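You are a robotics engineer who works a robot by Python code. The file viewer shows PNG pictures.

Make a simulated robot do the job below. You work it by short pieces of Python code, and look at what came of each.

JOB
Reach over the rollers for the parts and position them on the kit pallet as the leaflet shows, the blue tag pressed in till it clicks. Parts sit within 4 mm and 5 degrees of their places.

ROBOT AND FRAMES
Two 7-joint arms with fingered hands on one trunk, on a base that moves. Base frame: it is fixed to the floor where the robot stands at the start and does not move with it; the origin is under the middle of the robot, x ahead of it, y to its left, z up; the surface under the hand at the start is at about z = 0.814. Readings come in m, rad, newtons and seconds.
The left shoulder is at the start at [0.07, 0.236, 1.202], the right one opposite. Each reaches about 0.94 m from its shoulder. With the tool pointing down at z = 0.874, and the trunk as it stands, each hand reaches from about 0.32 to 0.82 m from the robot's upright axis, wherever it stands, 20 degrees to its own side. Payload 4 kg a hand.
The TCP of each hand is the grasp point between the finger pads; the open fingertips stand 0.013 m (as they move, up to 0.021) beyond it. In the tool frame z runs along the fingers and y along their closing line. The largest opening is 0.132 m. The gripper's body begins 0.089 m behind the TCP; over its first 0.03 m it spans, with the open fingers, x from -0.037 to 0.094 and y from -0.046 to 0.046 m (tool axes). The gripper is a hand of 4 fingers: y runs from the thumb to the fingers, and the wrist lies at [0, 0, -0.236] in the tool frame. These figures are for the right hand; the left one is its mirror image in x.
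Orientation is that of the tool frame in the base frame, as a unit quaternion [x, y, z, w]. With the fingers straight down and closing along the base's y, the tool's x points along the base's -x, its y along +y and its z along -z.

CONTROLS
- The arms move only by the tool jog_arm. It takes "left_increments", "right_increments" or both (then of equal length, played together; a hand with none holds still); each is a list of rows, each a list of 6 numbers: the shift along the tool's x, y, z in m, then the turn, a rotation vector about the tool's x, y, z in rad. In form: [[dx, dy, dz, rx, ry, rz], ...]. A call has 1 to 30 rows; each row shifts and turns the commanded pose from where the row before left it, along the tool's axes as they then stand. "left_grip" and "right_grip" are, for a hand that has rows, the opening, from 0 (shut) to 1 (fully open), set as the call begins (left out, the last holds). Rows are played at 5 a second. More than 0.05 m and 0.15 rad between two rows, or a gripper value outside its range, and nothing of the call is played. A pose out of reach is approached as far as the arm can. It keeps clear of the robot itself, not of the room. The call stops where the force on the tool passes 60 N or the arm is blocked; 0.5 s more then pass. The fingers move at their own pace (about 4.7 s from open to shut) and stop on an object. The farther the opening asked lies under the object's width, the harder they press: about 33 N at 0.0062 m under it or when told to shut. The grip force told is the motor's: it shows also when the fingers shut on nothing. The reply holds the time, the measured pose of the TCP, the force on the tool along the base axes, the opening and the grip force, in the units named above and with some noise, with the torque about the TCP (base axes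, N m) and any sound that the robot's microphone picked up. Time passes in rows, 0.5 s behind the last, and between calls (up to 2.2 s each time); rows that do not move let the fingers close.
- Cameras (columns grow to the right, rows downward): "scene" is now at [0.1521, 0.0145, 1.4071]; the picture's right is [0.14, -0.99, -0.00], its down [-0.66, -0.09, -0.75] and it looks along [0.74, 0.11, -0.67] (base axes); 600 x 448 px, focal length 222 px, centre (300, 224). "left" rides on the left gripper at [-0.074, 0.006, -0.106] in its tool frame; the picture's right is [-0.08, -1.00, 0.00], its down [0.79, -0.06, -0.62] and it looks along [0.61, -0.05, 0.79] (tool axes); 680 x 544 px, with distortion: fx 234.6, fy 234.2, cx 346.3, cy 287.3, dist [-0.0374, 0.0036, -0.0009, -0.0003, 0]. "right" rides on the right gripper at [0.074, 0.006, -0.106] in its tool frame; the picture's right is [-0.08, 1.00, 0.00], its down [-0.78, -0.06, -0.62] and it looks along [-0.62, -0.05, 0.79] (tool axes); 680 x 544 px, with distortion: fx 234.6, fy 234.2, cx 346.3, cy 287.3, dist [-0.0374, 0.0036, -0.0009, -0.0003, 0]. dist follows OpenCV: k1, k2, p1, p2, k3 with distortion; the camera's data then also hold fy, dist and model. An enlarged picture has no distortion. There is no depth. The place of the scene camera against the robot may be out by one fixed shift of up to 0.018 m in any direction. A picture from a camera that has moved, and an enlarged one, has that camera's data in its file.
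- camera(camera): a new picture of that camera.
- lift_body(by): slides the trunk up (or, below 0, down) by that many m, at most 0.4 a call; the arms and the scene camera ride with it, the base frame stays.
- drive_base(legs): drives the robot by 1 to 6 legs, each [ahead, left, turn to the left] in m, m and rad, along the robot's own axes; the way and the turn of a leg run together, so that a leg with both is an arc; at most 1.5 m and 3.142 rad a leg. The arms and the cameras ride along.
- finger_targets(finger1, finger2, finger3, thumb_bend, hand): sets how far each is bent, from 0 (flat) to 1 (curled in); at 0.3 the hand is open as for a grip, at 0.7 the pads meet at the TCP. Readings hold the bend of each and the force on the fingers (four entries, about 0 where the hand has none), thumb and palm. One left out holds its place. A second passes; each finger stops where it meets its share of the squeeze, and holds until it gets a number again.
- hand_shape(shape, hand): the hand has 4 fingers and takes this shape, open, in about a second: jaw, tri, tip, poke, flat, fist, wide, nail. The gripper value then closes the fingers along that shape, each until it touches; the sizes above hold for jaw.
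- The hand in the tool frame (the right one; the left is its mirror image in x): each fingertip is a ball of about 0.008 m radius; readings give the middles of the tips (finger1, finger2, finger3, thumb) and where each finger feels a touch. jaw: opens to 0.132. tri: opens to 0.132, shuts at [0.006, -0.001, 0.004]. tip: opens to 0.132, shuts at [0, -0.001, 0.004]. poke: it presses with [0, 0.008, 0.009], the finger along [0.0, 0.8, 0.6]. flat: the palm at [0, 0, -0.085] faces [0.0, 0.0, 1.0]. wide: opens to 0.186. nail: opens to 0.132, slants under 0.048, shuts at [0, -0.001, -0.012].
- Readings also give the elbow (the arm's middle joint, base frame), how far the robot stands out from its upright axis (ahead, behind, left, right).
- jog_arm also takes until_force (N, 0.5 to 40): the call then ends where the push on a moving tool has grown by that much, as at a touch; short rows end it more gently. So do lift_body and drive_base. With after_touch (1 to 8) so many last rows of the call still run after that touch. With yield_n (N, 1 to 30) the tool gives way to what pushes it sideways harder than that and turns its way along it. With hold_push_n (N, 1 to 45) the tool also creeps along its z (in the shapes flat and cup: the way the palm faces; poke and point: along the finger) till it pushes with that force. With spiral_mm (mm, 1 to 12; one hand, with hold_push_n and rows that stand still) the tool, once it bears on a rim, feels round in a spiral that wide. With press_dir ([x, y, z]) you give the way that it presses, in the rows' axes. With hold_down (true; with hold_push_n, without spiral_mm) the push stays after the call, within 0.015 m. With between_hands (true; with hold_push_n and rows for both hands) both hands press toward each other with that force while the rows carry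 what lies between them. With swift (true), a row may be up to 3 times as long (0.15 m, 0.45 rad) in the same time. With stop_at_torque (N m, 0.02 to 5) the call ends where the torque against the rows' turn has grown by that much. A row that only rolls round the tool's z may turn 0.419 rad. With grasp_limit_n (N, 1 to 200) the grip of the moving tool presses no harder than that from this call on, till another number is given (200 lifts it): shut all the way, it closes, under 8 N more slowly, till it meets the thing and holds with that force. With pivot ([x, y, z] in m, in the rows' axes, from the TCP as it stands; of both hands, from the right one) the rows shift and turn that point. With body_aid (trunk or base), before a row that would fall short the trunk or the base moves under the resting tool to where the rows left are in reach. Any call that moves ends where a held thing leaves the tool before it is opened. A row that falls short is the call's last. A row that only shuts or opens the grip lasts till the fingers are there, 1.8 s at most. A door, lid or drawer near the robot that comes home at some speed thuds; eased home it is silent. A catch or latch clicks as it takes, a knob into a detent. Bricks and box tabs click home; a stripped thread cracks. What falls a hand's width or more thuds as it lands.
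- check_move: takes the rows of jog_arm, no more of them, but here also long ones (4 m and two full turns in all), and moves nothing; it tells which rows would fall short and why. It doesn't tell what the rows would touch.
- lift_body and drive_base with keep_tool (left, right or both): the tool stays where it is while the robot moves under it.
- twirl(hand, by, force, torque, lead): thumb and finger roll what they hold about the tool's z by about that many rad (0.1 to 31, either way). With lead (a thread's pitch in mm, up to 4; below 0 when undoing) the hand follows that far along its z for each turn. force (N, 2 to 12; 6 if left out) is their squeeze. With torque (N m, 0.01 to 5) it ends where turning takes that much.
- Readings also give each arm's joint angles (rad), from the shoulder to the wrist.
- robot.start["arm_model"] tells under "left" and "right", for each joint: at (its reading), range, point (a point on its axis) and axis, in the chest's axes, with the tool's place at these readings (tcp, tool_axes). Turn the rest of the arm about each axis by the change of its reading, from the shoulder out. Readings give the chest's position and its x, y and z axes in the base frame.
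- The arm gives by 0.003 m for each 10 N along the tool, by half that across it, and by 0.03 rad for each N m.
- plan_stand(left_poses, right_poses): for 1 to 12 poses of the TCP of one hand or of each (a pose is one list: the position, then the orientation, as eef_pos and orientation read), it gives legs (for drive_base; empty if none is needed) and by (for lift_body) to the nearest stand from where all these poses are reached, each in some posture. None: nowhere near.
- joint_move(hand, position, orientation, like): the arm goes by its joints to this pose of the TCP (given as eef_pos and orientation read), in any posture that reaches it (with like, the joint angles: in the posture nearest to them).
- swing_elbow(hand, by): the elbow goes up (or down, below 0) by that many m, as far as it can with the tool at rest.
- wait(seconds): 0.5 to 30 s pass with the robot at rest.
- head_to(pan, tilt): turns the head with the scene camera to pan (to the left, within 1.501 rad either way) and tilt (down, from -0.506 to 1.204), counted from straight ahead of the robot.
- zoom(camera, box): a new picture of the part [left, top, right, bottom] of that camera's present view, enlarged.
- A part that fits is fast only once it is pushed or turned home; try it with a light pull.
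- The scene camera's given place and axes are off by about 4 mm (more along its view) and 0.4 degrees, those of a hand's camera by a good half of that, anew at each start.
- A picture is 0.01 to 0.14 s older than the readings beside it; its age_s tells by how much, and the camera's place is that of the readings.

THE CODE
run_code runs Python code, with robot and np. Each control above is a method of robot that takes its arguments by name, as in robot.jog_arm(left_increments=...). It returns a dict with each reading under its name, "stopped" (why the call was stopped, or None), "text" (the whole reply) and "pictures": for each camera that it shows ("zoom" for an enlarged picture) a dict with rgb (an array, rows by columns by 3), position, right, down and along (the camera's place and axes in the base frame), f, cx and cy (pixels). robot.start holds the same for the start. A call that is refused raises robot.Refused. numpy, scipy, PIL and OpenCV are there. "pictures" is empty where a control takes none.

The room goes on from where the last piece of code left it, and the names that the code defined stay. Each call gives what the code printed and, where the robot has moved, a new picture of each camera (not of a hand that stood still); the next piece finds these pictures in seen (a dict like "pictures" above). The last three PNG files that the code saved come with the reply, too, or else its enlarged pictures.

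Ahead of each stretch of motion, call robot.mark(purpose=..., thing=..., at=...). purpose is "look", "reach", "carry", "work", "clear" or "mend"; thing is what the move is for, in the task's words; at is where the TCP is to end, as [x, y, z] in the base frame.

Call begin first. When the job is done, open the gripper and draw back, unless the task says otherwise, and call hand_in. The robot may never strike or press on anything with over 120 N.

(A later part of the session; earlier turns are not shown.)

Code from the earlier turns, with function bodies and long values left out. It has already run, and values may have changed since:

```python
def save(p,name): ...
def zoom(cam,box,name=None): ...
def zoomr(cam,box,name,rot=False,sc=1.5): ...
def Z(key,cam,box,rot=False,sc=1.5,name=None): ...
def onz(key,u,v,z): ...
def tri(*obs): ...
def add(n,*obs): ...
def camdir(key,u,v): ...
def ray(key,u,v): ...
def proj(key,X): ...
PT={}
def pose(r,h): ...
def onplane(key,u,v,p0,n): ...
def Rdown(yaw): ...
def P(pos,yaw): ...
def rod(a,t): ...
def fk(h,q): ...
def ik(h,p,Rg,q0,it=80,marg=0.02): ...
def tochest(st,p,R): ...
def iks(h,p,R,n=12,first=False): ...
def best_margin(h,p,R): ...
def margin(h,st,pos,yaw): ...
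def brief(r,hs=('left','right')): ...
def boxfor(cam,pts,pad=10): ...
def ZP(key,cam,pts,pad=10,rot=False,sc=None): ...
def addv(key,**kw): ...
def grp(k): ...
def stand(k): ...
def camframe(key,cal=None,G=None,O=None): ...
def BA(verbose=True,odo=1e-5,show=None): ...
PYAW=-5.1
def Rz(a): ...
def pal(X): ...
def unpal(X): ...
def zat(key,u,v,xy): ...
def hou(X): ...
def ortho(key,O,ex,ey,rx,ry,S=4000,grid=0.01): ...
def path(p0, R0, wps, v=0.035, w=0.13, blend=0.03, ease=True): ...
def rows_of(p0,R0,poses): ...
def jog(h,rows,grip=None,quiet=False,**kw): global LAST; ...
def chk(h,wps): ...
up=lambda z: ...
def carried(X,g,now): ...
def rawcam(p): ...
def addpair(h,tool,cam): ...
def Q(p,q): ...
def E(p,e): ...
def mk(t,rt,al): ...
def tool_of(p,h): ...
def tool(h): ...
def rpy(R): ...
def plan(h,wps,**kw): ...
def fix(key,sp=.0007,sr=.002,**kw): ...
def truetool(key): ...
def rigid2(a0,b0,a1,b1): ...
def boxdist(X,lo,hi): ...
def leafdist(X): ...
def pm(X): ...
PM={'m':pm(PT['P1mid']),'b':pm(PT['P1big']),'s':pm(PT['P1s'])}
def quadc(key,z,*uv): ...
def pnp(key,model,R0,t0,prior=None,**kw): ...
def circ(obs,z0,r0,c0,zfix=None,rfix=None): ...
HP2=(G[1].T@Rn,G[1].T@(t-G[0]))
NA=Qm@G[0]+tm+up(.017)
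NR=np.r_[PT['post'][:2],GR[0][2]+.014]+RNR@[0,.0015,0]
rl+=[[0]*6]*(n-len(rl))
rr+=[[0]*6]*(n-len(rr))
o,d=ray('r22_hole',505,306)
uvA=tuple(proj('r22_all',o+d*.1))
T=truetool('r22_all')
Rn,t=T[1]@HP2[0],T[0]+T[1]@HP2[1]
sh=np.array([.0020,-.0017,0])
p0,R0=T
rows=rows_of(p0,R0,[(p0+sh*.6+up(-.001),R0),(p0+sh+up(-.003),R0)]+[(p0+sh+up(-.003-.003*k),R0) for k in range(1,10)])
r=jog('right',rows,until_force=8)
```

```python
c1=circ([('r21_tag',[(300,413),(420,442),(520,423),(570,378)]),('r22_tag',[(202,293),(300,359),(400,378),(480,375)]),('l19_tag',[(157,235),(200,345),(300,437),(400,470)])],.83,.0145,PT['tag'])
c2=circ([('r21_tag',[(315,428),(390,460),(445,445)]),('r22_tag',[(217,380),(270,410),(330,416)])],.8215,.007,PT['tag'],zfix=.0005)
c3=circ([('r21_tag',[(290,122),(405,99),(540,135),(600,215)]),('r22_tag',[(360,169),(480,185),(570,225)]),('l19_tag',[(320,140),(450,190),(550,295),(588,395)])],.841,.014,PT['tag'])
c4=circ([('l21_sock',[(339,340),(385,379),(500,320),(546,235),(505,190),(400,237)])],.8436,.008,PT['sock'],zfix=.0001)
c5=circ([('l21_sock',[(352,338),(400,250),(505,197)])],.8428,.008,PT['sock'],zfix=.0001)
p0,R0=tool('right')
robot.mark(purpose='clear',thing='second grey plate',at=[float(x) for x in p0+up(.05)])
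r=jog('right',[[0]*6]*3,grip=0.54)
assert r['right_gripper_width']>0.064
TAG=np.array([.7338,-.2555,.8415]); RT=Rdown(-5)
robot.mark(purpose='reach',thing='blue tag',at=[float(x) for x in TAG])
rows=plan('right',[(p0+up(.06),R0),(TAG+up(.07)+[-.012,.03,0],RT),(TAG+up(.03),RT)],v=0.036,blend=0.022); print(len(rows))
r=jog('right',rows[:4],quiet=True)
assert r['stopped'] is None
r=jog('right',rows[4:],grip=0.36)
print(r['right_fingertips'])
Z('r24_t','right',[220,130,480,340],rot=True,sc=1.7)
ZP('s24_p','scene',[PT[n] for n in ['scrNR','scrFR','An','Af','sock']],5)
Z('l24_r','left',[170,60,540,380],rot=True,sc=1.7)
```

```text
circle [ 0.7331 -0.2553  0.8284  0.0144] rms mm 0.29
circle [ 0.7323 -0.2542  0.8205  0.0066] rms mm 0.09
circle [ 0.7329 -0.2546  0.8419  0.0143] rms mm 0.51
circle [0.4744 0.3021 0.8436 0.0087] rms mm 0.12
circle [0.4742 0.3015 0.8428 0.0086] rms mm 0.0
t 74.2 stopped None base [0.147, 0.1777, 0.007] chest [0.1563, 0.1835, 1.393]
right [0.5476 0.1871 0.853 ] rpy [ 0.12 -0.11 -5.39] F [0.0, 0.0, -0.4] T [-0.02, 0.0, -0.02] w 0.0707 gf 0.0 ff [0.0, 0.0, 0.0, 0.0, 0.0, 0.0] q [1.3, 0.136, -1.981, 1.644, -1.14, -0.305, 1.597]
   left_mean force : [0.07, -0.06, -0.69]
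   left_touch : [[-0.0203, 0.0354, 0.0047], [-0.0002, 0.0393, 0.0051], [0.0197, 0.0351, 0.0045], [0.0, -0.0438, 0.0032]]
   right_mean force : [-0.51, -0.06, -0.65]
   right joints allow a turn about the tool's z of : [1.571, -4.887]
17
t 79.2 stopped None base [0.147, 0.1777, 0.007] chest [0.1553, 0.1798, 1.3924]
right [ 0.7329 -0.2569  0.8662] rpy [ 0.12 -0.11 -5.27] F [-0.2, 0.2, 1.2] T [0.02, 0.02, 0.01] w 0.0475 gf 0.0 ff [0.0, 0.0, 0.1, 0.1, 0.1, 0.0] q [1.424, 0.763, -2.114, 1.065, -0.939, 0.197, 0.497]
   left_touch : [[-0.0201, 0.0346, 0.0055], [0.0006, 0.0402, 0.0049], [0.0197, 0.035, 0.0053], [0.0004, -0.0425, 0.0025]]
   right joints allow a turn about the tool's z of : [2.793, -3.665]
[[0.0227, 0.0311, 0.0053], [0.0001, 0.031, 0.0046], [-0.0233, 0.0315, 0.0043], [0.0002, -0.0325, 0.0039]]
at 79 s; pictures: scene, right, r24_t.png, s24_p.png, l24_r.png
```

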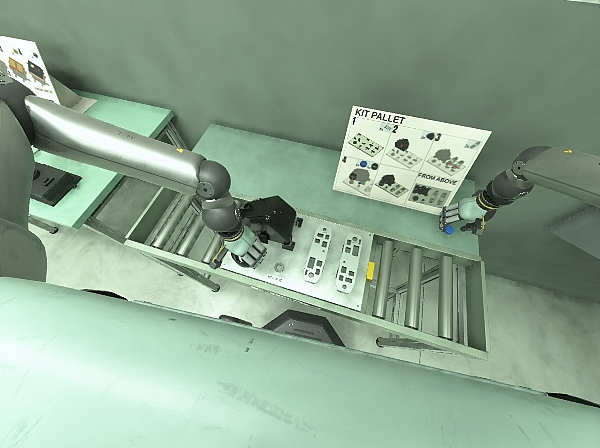

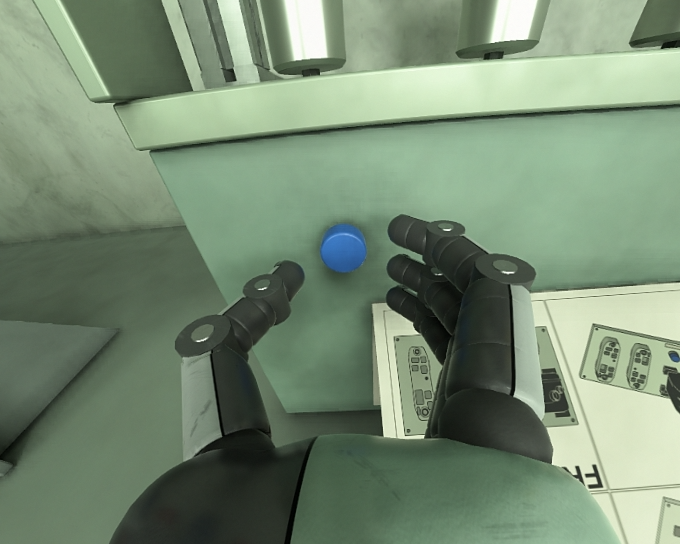

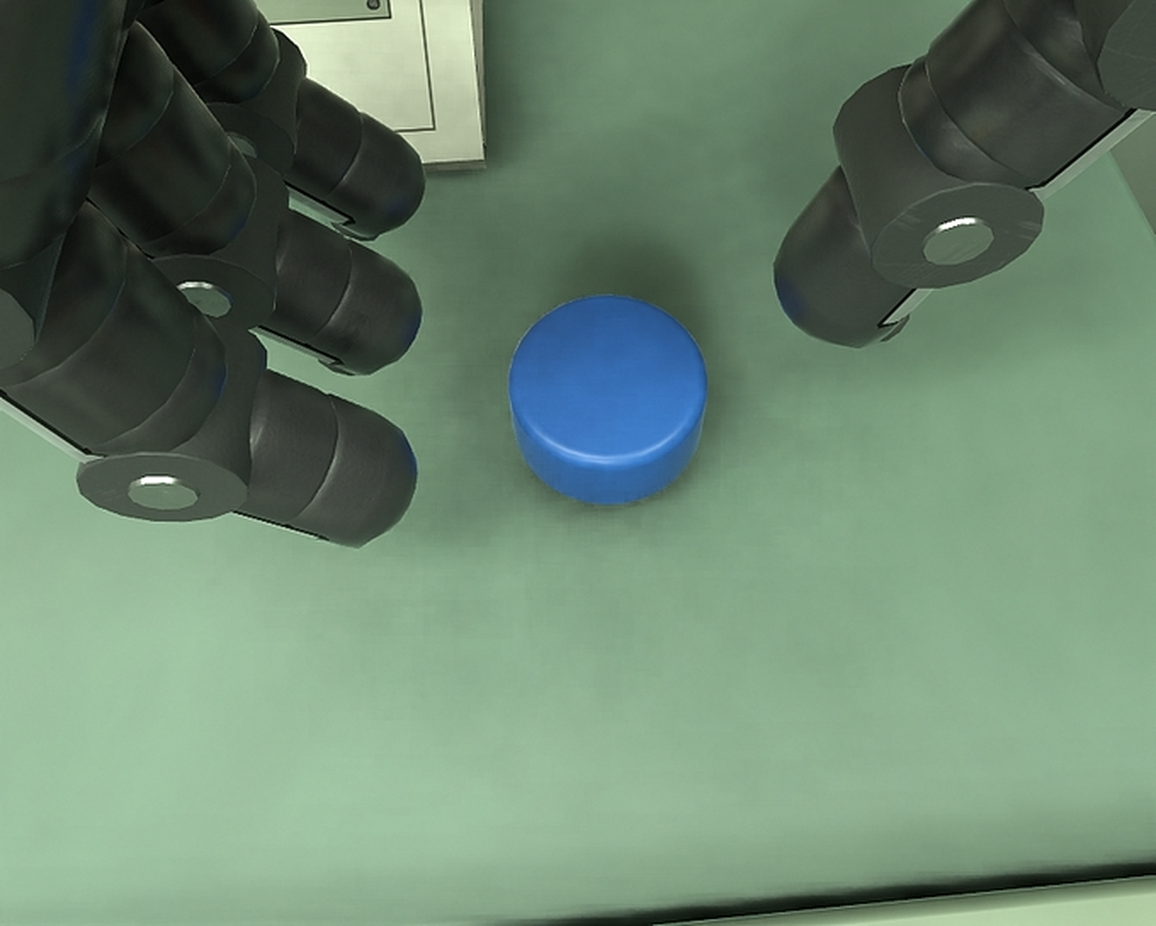

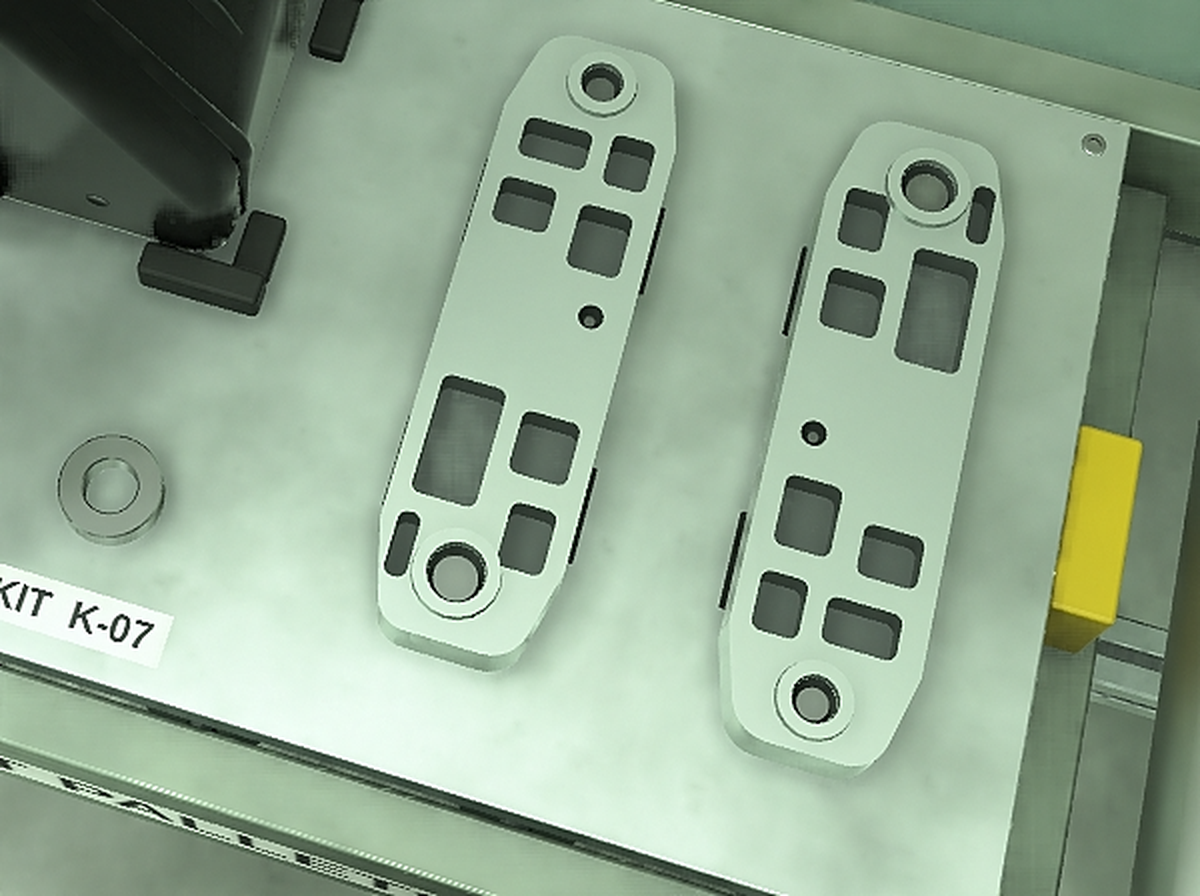

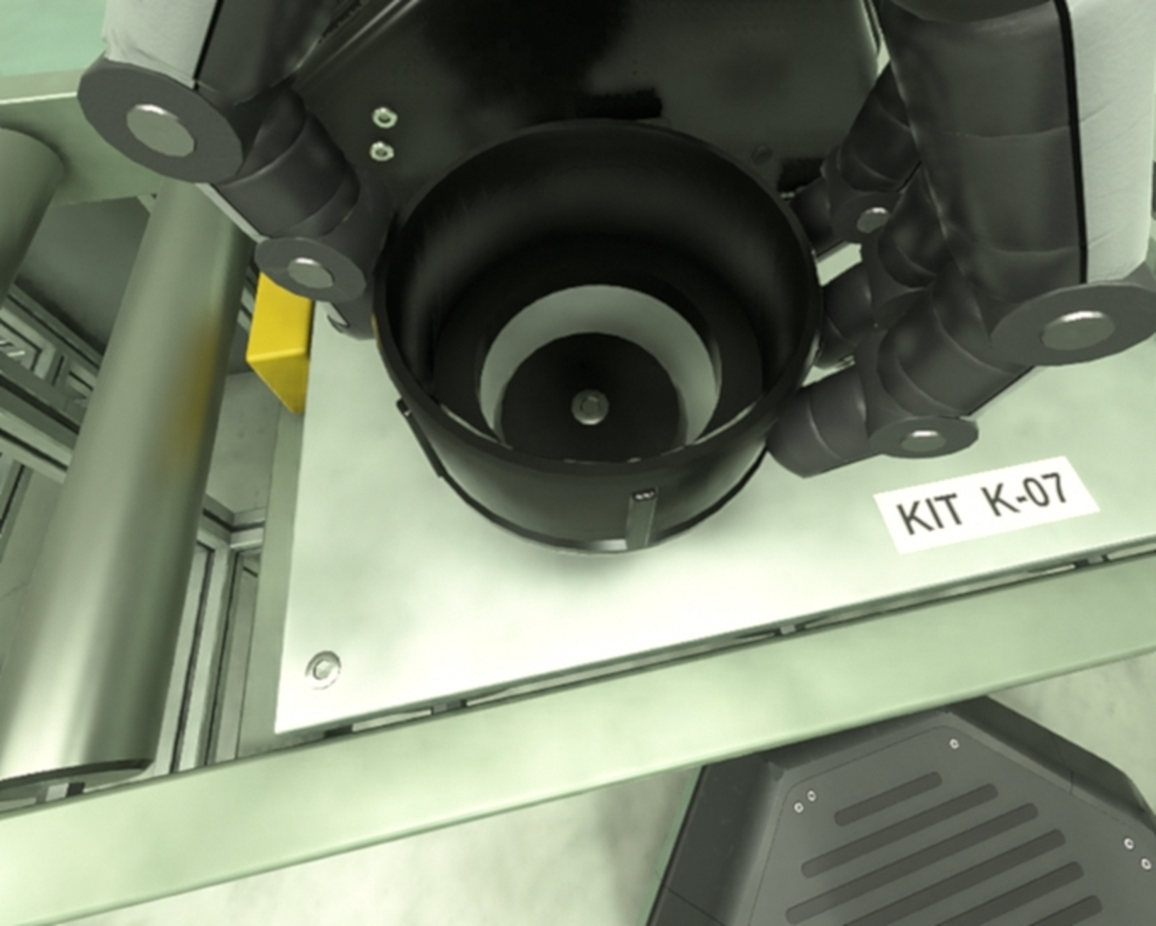

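```python
for n in ['h_n1','h_n2','h_d3','h_d2','h_eye']:
    g=hou(PT[n]); PT['N'+n]=unpal([0.1236+g[0]-g[1]*.008,0.299+g[1],g[2]+.014])
fix('l24_r',sp=.002,sr=.004,post=(589,407),scrNL=(323,669),Nh_n1=(385,117),Nh_n2=(382,151),Nh_d3=(762,153))
T=truetool('l24_r'); print(T[0],rpy(T[1]))
a=circ([('l24_r',[(600,128),(386,290),(812,300),(600,462),(470,425),(730,425)])],.92,.0393,NR,rfix=.0001)
b=circ([('l24_r',[(600,285),(480,385),(718,385),(513,315),(683,315)])],a[2]-.046,.0287,NR,zfix=.0005)
c=circ([('l24_r',[(589,333),(500,410),(679,410)])],.8535,.025,NR,zfix=.0003)
print(PT['post'])
for uv in [(644,496),(402,406)]:
    X=onz('l24_r',*uv,a[2]-.009); print('rib',np.degrees(np.arctan2(X[1]-a[1],X[0]-a[0]))-PYAW,np.linalg.norm(X[:2]-a[:2]))
fix('r24_t',lfBR=(484,160),lfd2=(373,4))
TR=truetool('r24_t'); print(TR[0],rpy(TR[1]))
d=circ([('r24_t',[(608,294),(509,385),(708,385),(540,318),(677,318)])],.8405,.0143,TAG,zfix=.0005)
e=circ([('r24_t',[(608,504),(545,483),(672,481)])],.829,.0144,TAG,zfix=.0005,rfix=.0001)
```

```text
fix l24_r [ 2.3  0.5  2.   1.6 -0.9 -0.6] {'post': array([ 1.5, -2.7]), 'scrNL': array([-0.7, -1.1]), 'Nh_n1': array([-0.7,  0.3]), 'Nh_n2': array([-1.9,  1.5]), 'Nh_d3': array([1.3, 1.1])}
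[0.4864 0.4054 0.9076] [  0.17  -0.01 159.17]
circle [0.4855 0.4065 0.9197 0.0393] rms mm 0.4
circle [0.4849 0.4071 0.8737 0.0292] rms mm 0.25
circle [0.4873 0.409  0.8535 0.0244] rms mm 0.0
[0.4882 0.4085 0.8545]
rib 179.2265932202609 0.041970328102830017
rib 115.27891549647225 0.043269635121332244
fix r24_t [ 0.2  0.2 -0.1 -0.3  0.3 -0. ] {'lfBR': array([0.2, 0.1]), 'lfd2': array([-0.4, -0.3])}
[ 0.7344 -0.2546  0.8666] [ 0.09 -0.14 -5.36]
circle [ 0.7348 -0.256   0.8405  0.0147] rms mm 0.02
circle [ 0.7342 -0.2557  0.829   0.0144] rms mm 0.06
at 79 s; pictures: none, as the robot has not moved
```

```python
sh=np.array([.0027,.0019,0]); p0,R0=T
robot.mark(purpose='carry',thing='black ring',at=[float(x) for x in p0+sh+up(-.04)])
rows=rows_of(p0,R0,[(p0+sh*.5+up(-.003),R0),(p0+sh+up(-.007),R0)]+[(p0+sh+up(-z),R0) for z in [.012,.017,.022,.027,.031,.035,.038,.040,.041]])
r=jog('left',rows,until_force=5)
Z('l25_r','left',[170,60,540,380],rot=True,sc=1.7)
ZP('s25_r','scene',[PT[n] for n in ['scrNL','sock','Nh_eye','Nh_n1']],5)
```

```text
t 81.7 stopped None base [0.147, 0.1777, 0.007] chest [0.1552, 0.1798, 1.3924]
left [0.4866 0.406  0.8699] rpy [  0.23   0.04 159.27] F [0.2, -0.4, 2.9] T [-0.08, 0.03, 0.0] w 0.0714 gf 19.3 ff [6.7, 7.2, 6.9, 0.0, 21.2, 0.0] q [1.41, 0.803, -2.187, 2.121, -0.962, -0.459, 0.836]
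   left_touch : [[-0.0209, 0.0351, 0.0044], [-0.0002, 0.0401, 0.0049], [0.0203, 0.0341, 0.0053], [-0.0006, -0.0433, 0.0034]]
   left joints allow a turn about the tool's z of : [3.84, -2.269]
at 82 s; pictures: scene, left, l25_r.png, s25_r.png
```

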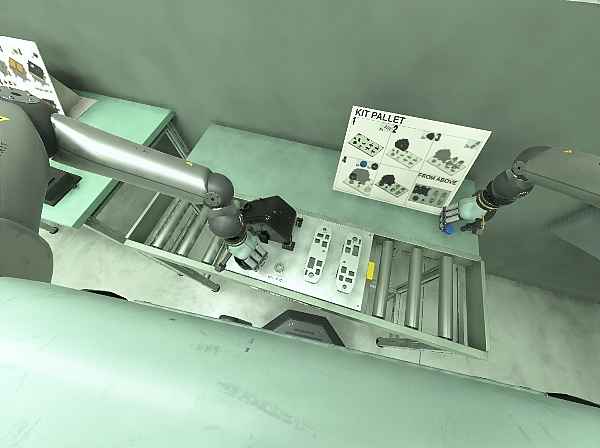

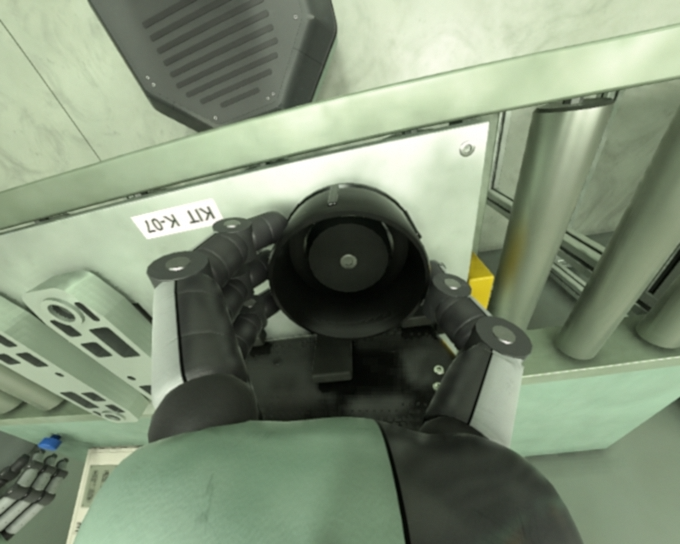

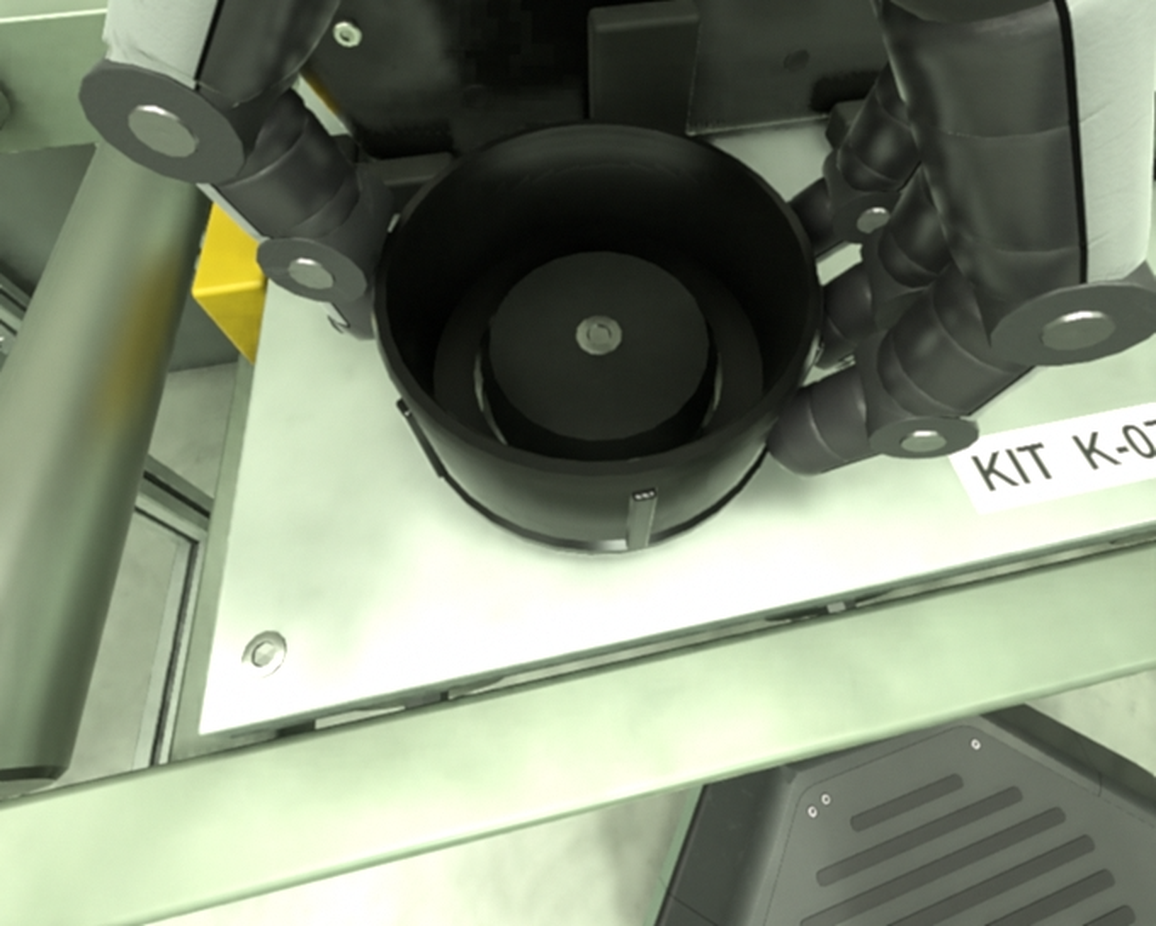

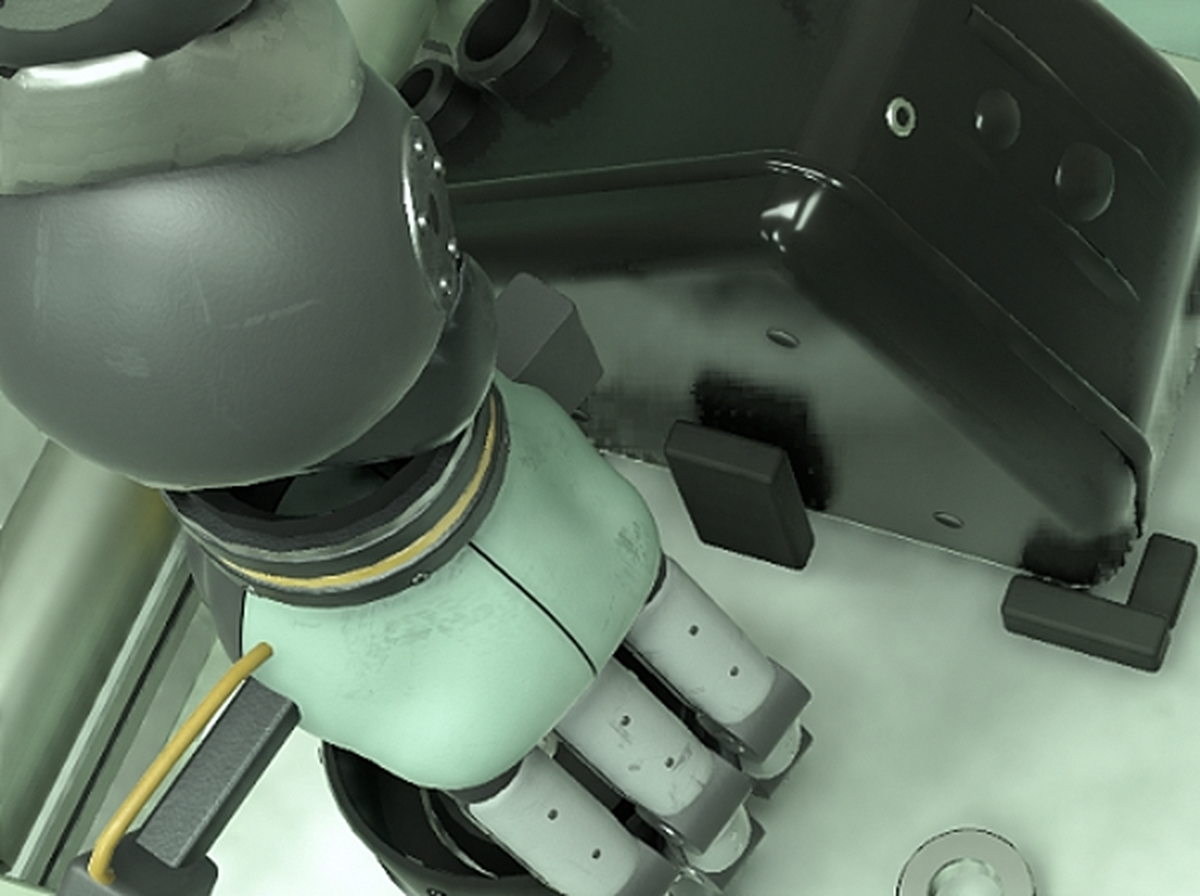

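```python
fix('l25_r',sp=.002,sr=.004,post=(599,335),scrNL=(265,653),Nh_n2=(346,34),Nh_d3=(796,61))
a=circ([('l25_r',[(600,132),(386,290),(812,300),(600,461),(470,425),(730,425)])],.88,.0393,NR,rfix=.0001)
c=circ([('l25_r',[(600,251),(489,345),(709,345),(600,439)])],.8535,.025,NR,zfix=.0003)
print(a[:2]-c[:2],a[:2]-PT['post'][:2])
assert np.linalg.norm(a[:2]-c[:2])<.002
p0,R0=tool('left'); PARK=np.array([.45,.58,.97])
wps=[(p0+up(.05),R0),(PARK,Rdown(115))]
rows=plan('left',wps,v=0.028,blend=0.018)
t=robot.check_move(left_increments=rows)['text']; print(t); assert t.startswith('every row')
robot.mark(purpose='clear',thing='black ring',at=[float(x) for x in PARK])
r=jog('left',[[0]*6]*4,grip=0.80)
assert r['left_gripper_width']>0.097
r=jog('left',rows)
ZP('s26_r','scene',[PT[n] for n in ['scrNL','sock','Nh_eye','Nh_n1']]+[PT['post']+[-.05,0,0]],8)
Z('r26_t','right',[220,130,480,340],rot=True,sc=1.7)
```

```text
fix l25_r [ 1.5  0.8  1.5  1.7 -4.8 -1.2] {'post': array([ 0.2, -1.9]), 'scrNL': array([-1.5, -0.5]), 'Nh_n2': array([-0.3,  2.8]), 'Nh_d3': array([ 1.2, -0.5])}
circle [0.488  0.4085 0.8796 0.0393] rms mm 0.67
circle [0.4882 0.4085 0.8535 0.0245] rms mm 0.08
[-0.0002  0.    ] [-0.0002  0.    ]
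every row is in reach
left fingertips at the last pose, as now bent (base frame): [[0.405, 0.584, 0.963], [0.408, 0.56, 0.963], [0.423, 0.542, 0.963], [0.495, 0.601, 0.966]]
t 84.9 stopped None base [0.147, 0.1777, 0.007] chest [0.1554, 0.1798, 1.3924]
left [0.4877 0.4064 0.8673] rpy [  0.11   0.02 159.27] F [0.2, -1.0, -0.6] T [0.0, 0.01, 0.04] w 0.1032 gf 0.1 ff [0.0, 0.0, 0.0, 0.0, 0.1, 0.0] q [1.408, 0.805, -2.187, 2.117, -0.96, -0.459, 0.833]
   left_mean force : [0.13, -0.09, 0.25]
   right_mean force : [-0.05, 0.06, 0.12]
   left joints allow a turn about the tool's z of : [3.84, -2.269]
t 87.4 stopped None base [0.147, 0.1777, 0.007] chest [0.1548, 0.1813, 1.3921]
left [0.4489 0.5806 0.9669] rpy [ -0.16   0.04 115.  ] F [0.7, -0.2, -0.6] T [0.01, -0.02, 0.01] w 0.1032 gf 0.1 ff [0.0, 0.1, 0.0, 0.0, 0.1, 0.0] q [1.681, 1.545, -2.128, 2.299, -1.22, -0.293, -0.438]
   left joints allow a turn about the tool's z of : [2.443, -3.316]
at 87 s; pictures: scene, left, s26_r.png, r26_t.png
```

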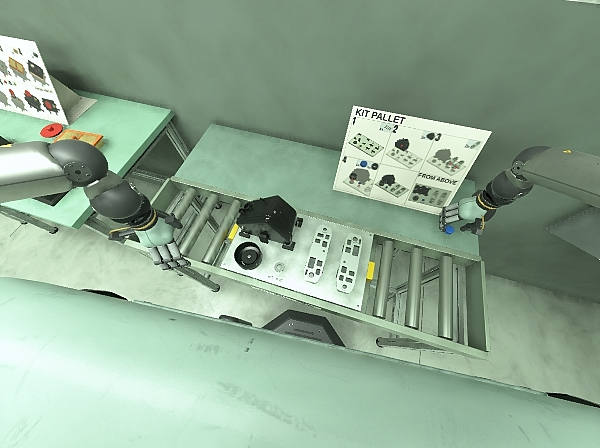

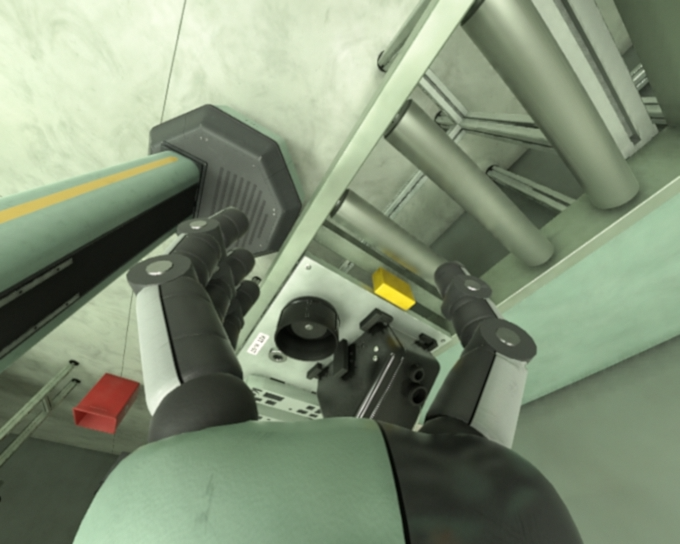

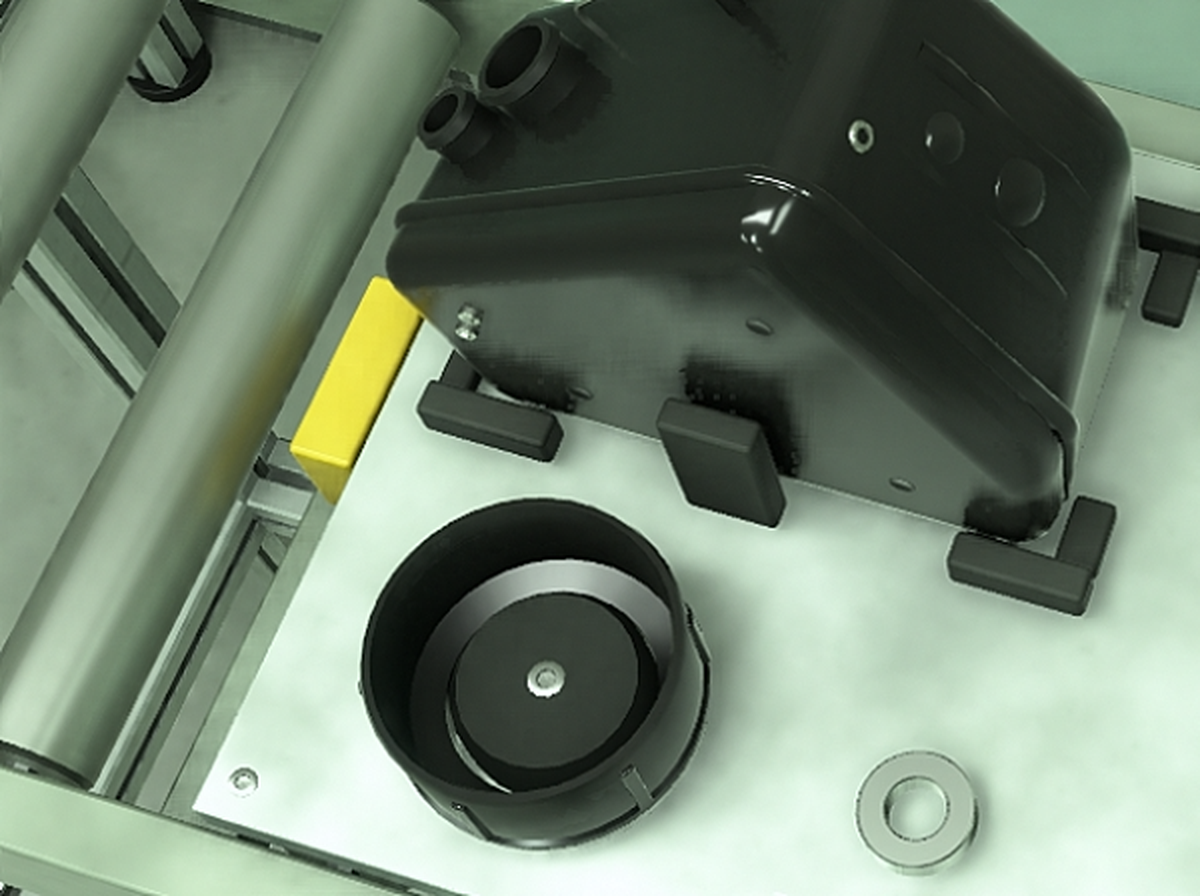

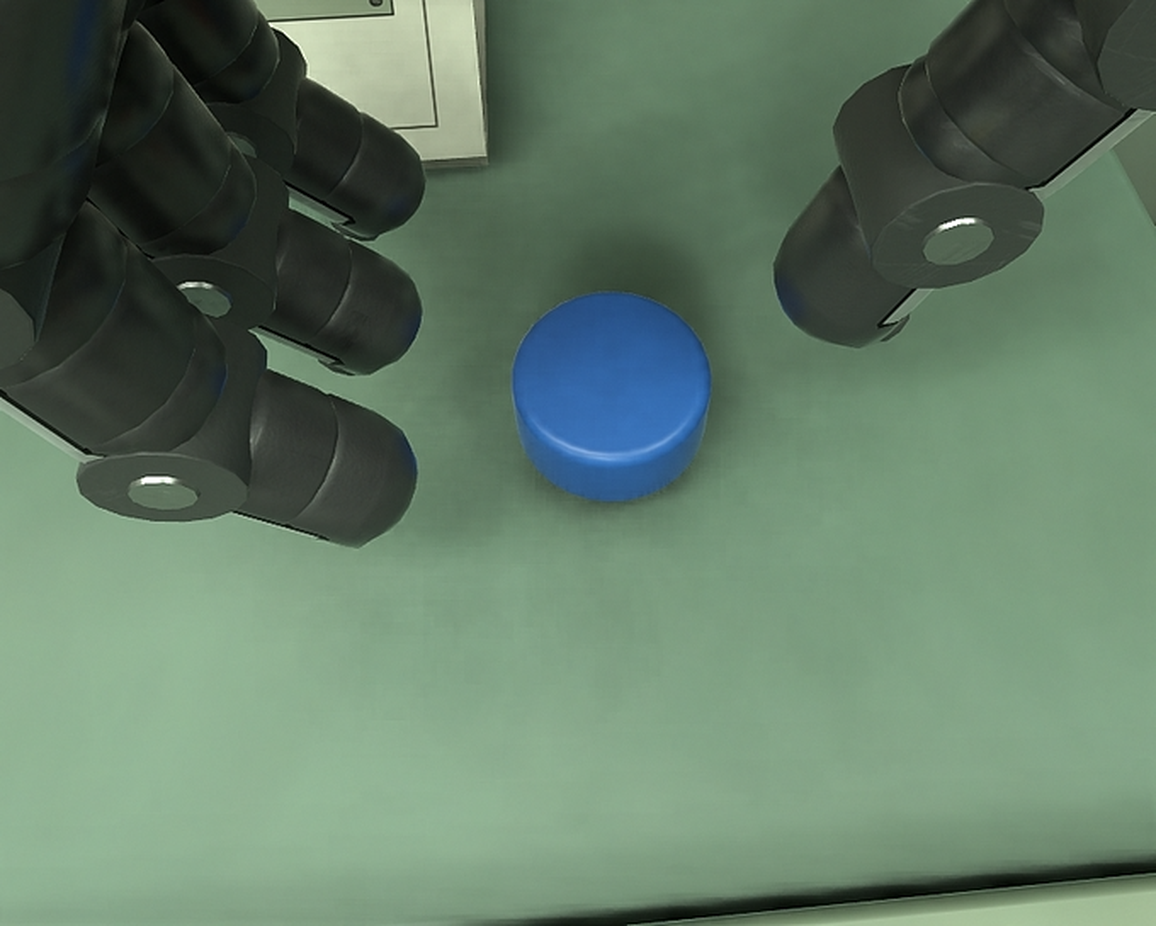

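```python
fix('r26_t',lfBR=(487,157),lfd2=(376,1))
p0,R0=truetool('r26_t')
d=circ([('r26_t',[(611,292),(512.5,382),(711.5,382)])],.8405,.0147,TAG,zfix=.0002,rfix=.0003)
e=circ([('r26_t',[(611,501),(548,480),(675,478)])],.829,.0144,TAG,zfix=.0005,rfix=.0001)
TAG=np.r_[(d[:2]+e[:2])/2,.8405]+R0[:,1]*.0008; print(p0,TAG)
robot.mark(purpose='reach',thing='blue tag',at=[float(x) for x in TAG])
r=jog('right',rows_of(p0,R0,path(p0,R0,[(TAG,R0)],v=0.01,blend=0.006)),grip=0.31)
print(r['right_fingertips'])
Z('r27_t','right',[250,190,450,350],rot=True,sc=1.7)
ZP('s27_t','scene',[TAG+[dx,dy,dz] for dx in(-.04,.07) for dy in(-.05,.05) for dz in(0.02,-.022)],2)
```

```text
fix r26_t [ 0.7  0.1 -0.1 -0.3  1.1 -0.2] {'lfBR': array([-0.4, -0.3]), 'lfd2': array([-0.4,  0.2])}
circle [ 0.7343 -0.2561  0.8405  0.0148] rms mm 0.01
circle [ 0.7336 -0.2557  0.829   0.0144] rms mm 0.07
[ 0.7334 -0.2541  0.8671] [ 0.7341 -0.2551  0.8405]
t 88.7 stopped None base [0.147, 0.1777, 0.007] chest [0.1545, 0.1814, 1.3922]
right [ 0.7314 -0.2564  0.8406] rpy [ 0.24 -0.22 -5.39] F [0.5, -0.6, 0.0] T [0.01, -0.03, -0.01] w 0.042 gf 0.2 ff [0.1, 0.0, 0.1, 0.0, 0.0, 0.0] q [1.36, 0.724, -2.112, 0.986, -0.897, 0.213, 0.483]
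   right joints allow a turn about the tool's z of : [2.967, -3.665]
[[0.0225, 0.0283, 0.0057], [0.0001, 0.0279, 0.0049], [-0.0228, 0.0283, 0.0048], [0.0003, -0.0303, 0.003]]
at 89 s; pictures: scene, right, r27_t.png, s27_t.png
```

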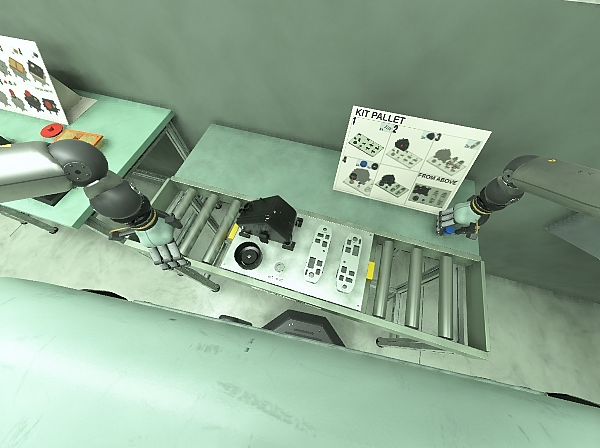

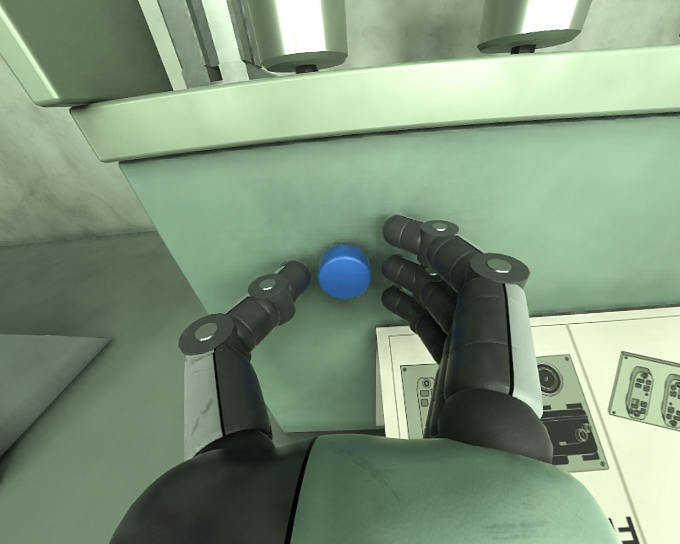

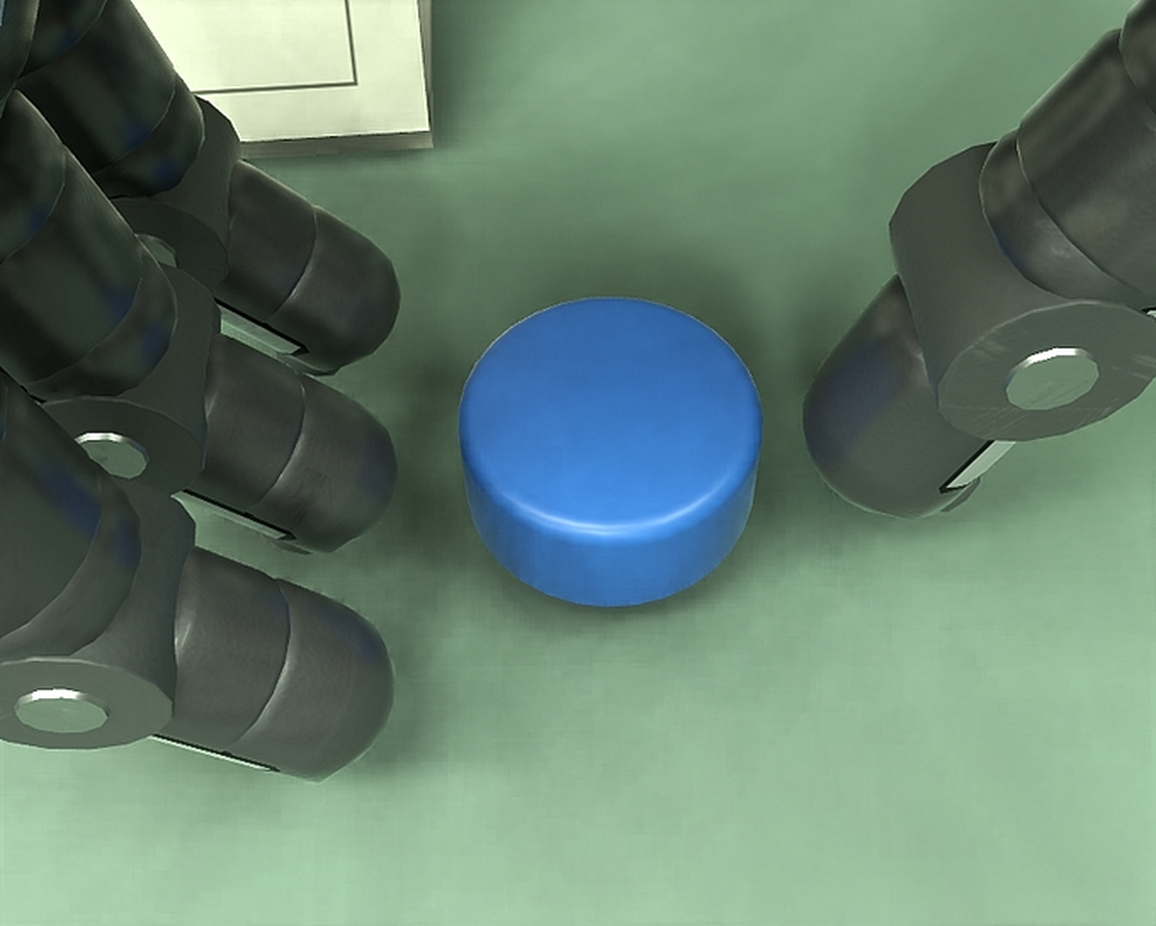

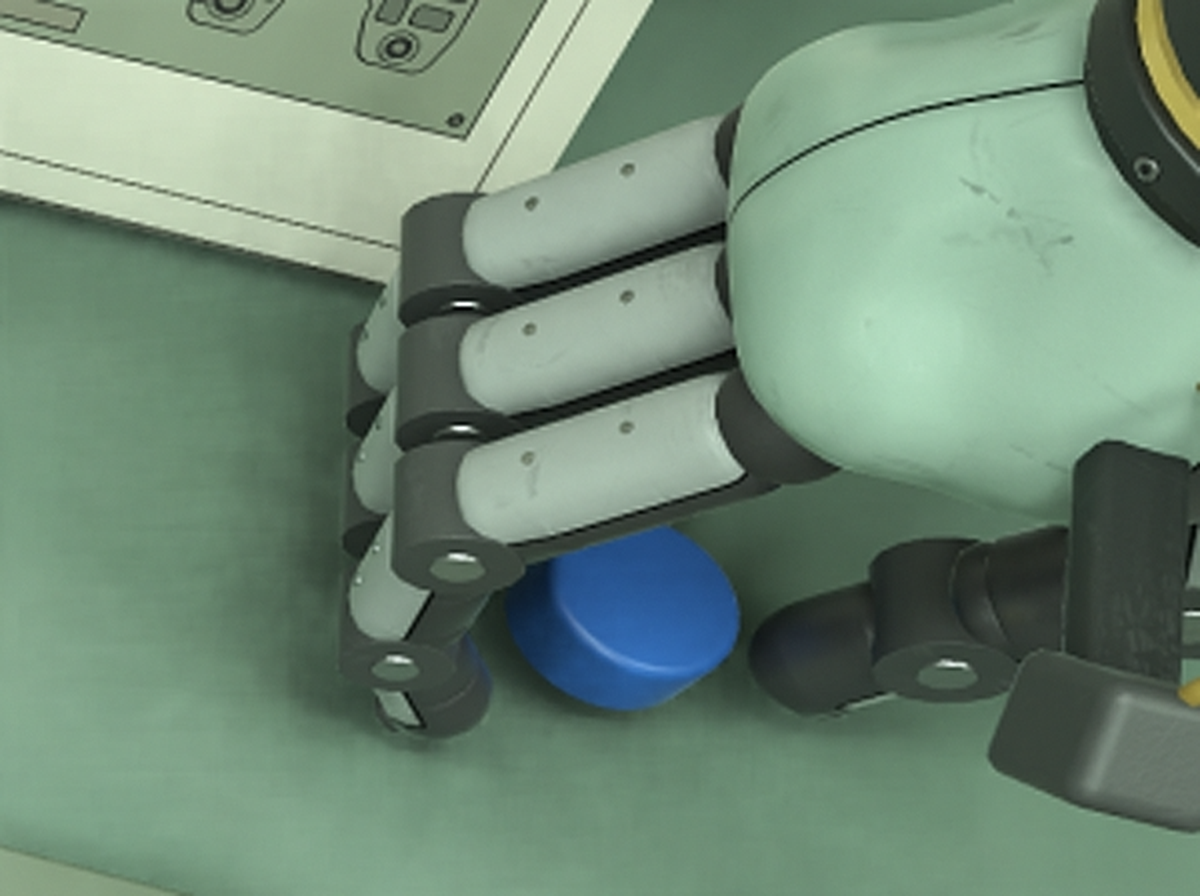

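```python
fix('r27_t',lfBR=(429,131))
p0,R0=truetool('r27_t'); print(p0)
print('tips',proj('r27_t',p0+np.array([[.023,.028,.005],[0,.028,.005],[-.023,.028,.005],[0,-.030,.0036]])@R0.T))
d=circ([('r27_t',[(608,297),(459,425),(763,425)])],.8405,.0147,TAG,zfix=.0002,rfix=.0003)
e=circ([('r27_t',[(611,607),(520,580),(700,578)])],.829,.0144,TAG,zfix=.0005,rfix=.0001)
print((d[:3]-p0)@R0,(e[:3]-p0)@R0)
off=((d[:3]+e[:3])/2-p0)@R0
dx=float(np.clip(off[0],-.002,.002))*0.5
r=jog('right',[[dx,-.001,0,0,0,0]]+[[0]*6]*5,grip=0.0,grasp_limit_n=25)
print(r['right_fingertips'])
Z('r28_t','right',[250,190,450,350],rot=True,sc=1.7)
ZP('s28_t','scene',[TAG+[dx,dy,dz] for dx in(-.04,.07) for dy in(-.05,.05) for dz in(0.02,-.022)],2)
```

```text
fix r27_t [-0.3  0.6 -0.1 -0.9 -0.4  0.2] {'lfBR': array([ 0.4, -0.9])}
[ 0.7328 -0.255   0.8407]
tips [[307.7318 691.0009]
 [321.1709 472.1333]
 [331.9926 295.8932]
 [906.5544 425.8226]]
circle [ 0.7344 -0.2558  0.8405  0.0147] rms mm 0.0
circle [ 0.7338 -0.2554  0.829   0.0144] rms mm 0.01
[-0.0016 -0.0007  0.0002] [-0.001  -0.0004  0.0117]
t 90.3 stopped None base [0.147, 0.1777, 0.007] chest [0.1545, 0.1814, 1.3921]
right [ 0.7327 -0.2579  0.8411] rpy [ 0.24 -0.22 -5.39] F [-0.5, 0.4, 1.0] T [-0.01, 0.01, 0.02] w 0.0247 gf 0.2 ff [0.1, 0.0, 0.1, 0.0, 0.0, 0.0] q [1.36, 0.723, -2.112, 0.983, -0.897, 0.216, 0.48]
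   left_mean force : [0.11, -0.1, 0.0]
   right_mean force : [-0.07, -0.02, 0.01]
   right joints allow a turn about the tool's z of : [2.967, -3.665]
[[0.0229, 0.0134, 0.0051], [-0.0011, 0.0224, 0.0047], [-0.0231, 0.0133, 0.0057], [0.0012, -0.0235, 0.0028]]
at 91 s; pictures: scene, right, r28_t.png, s28_t.png
```

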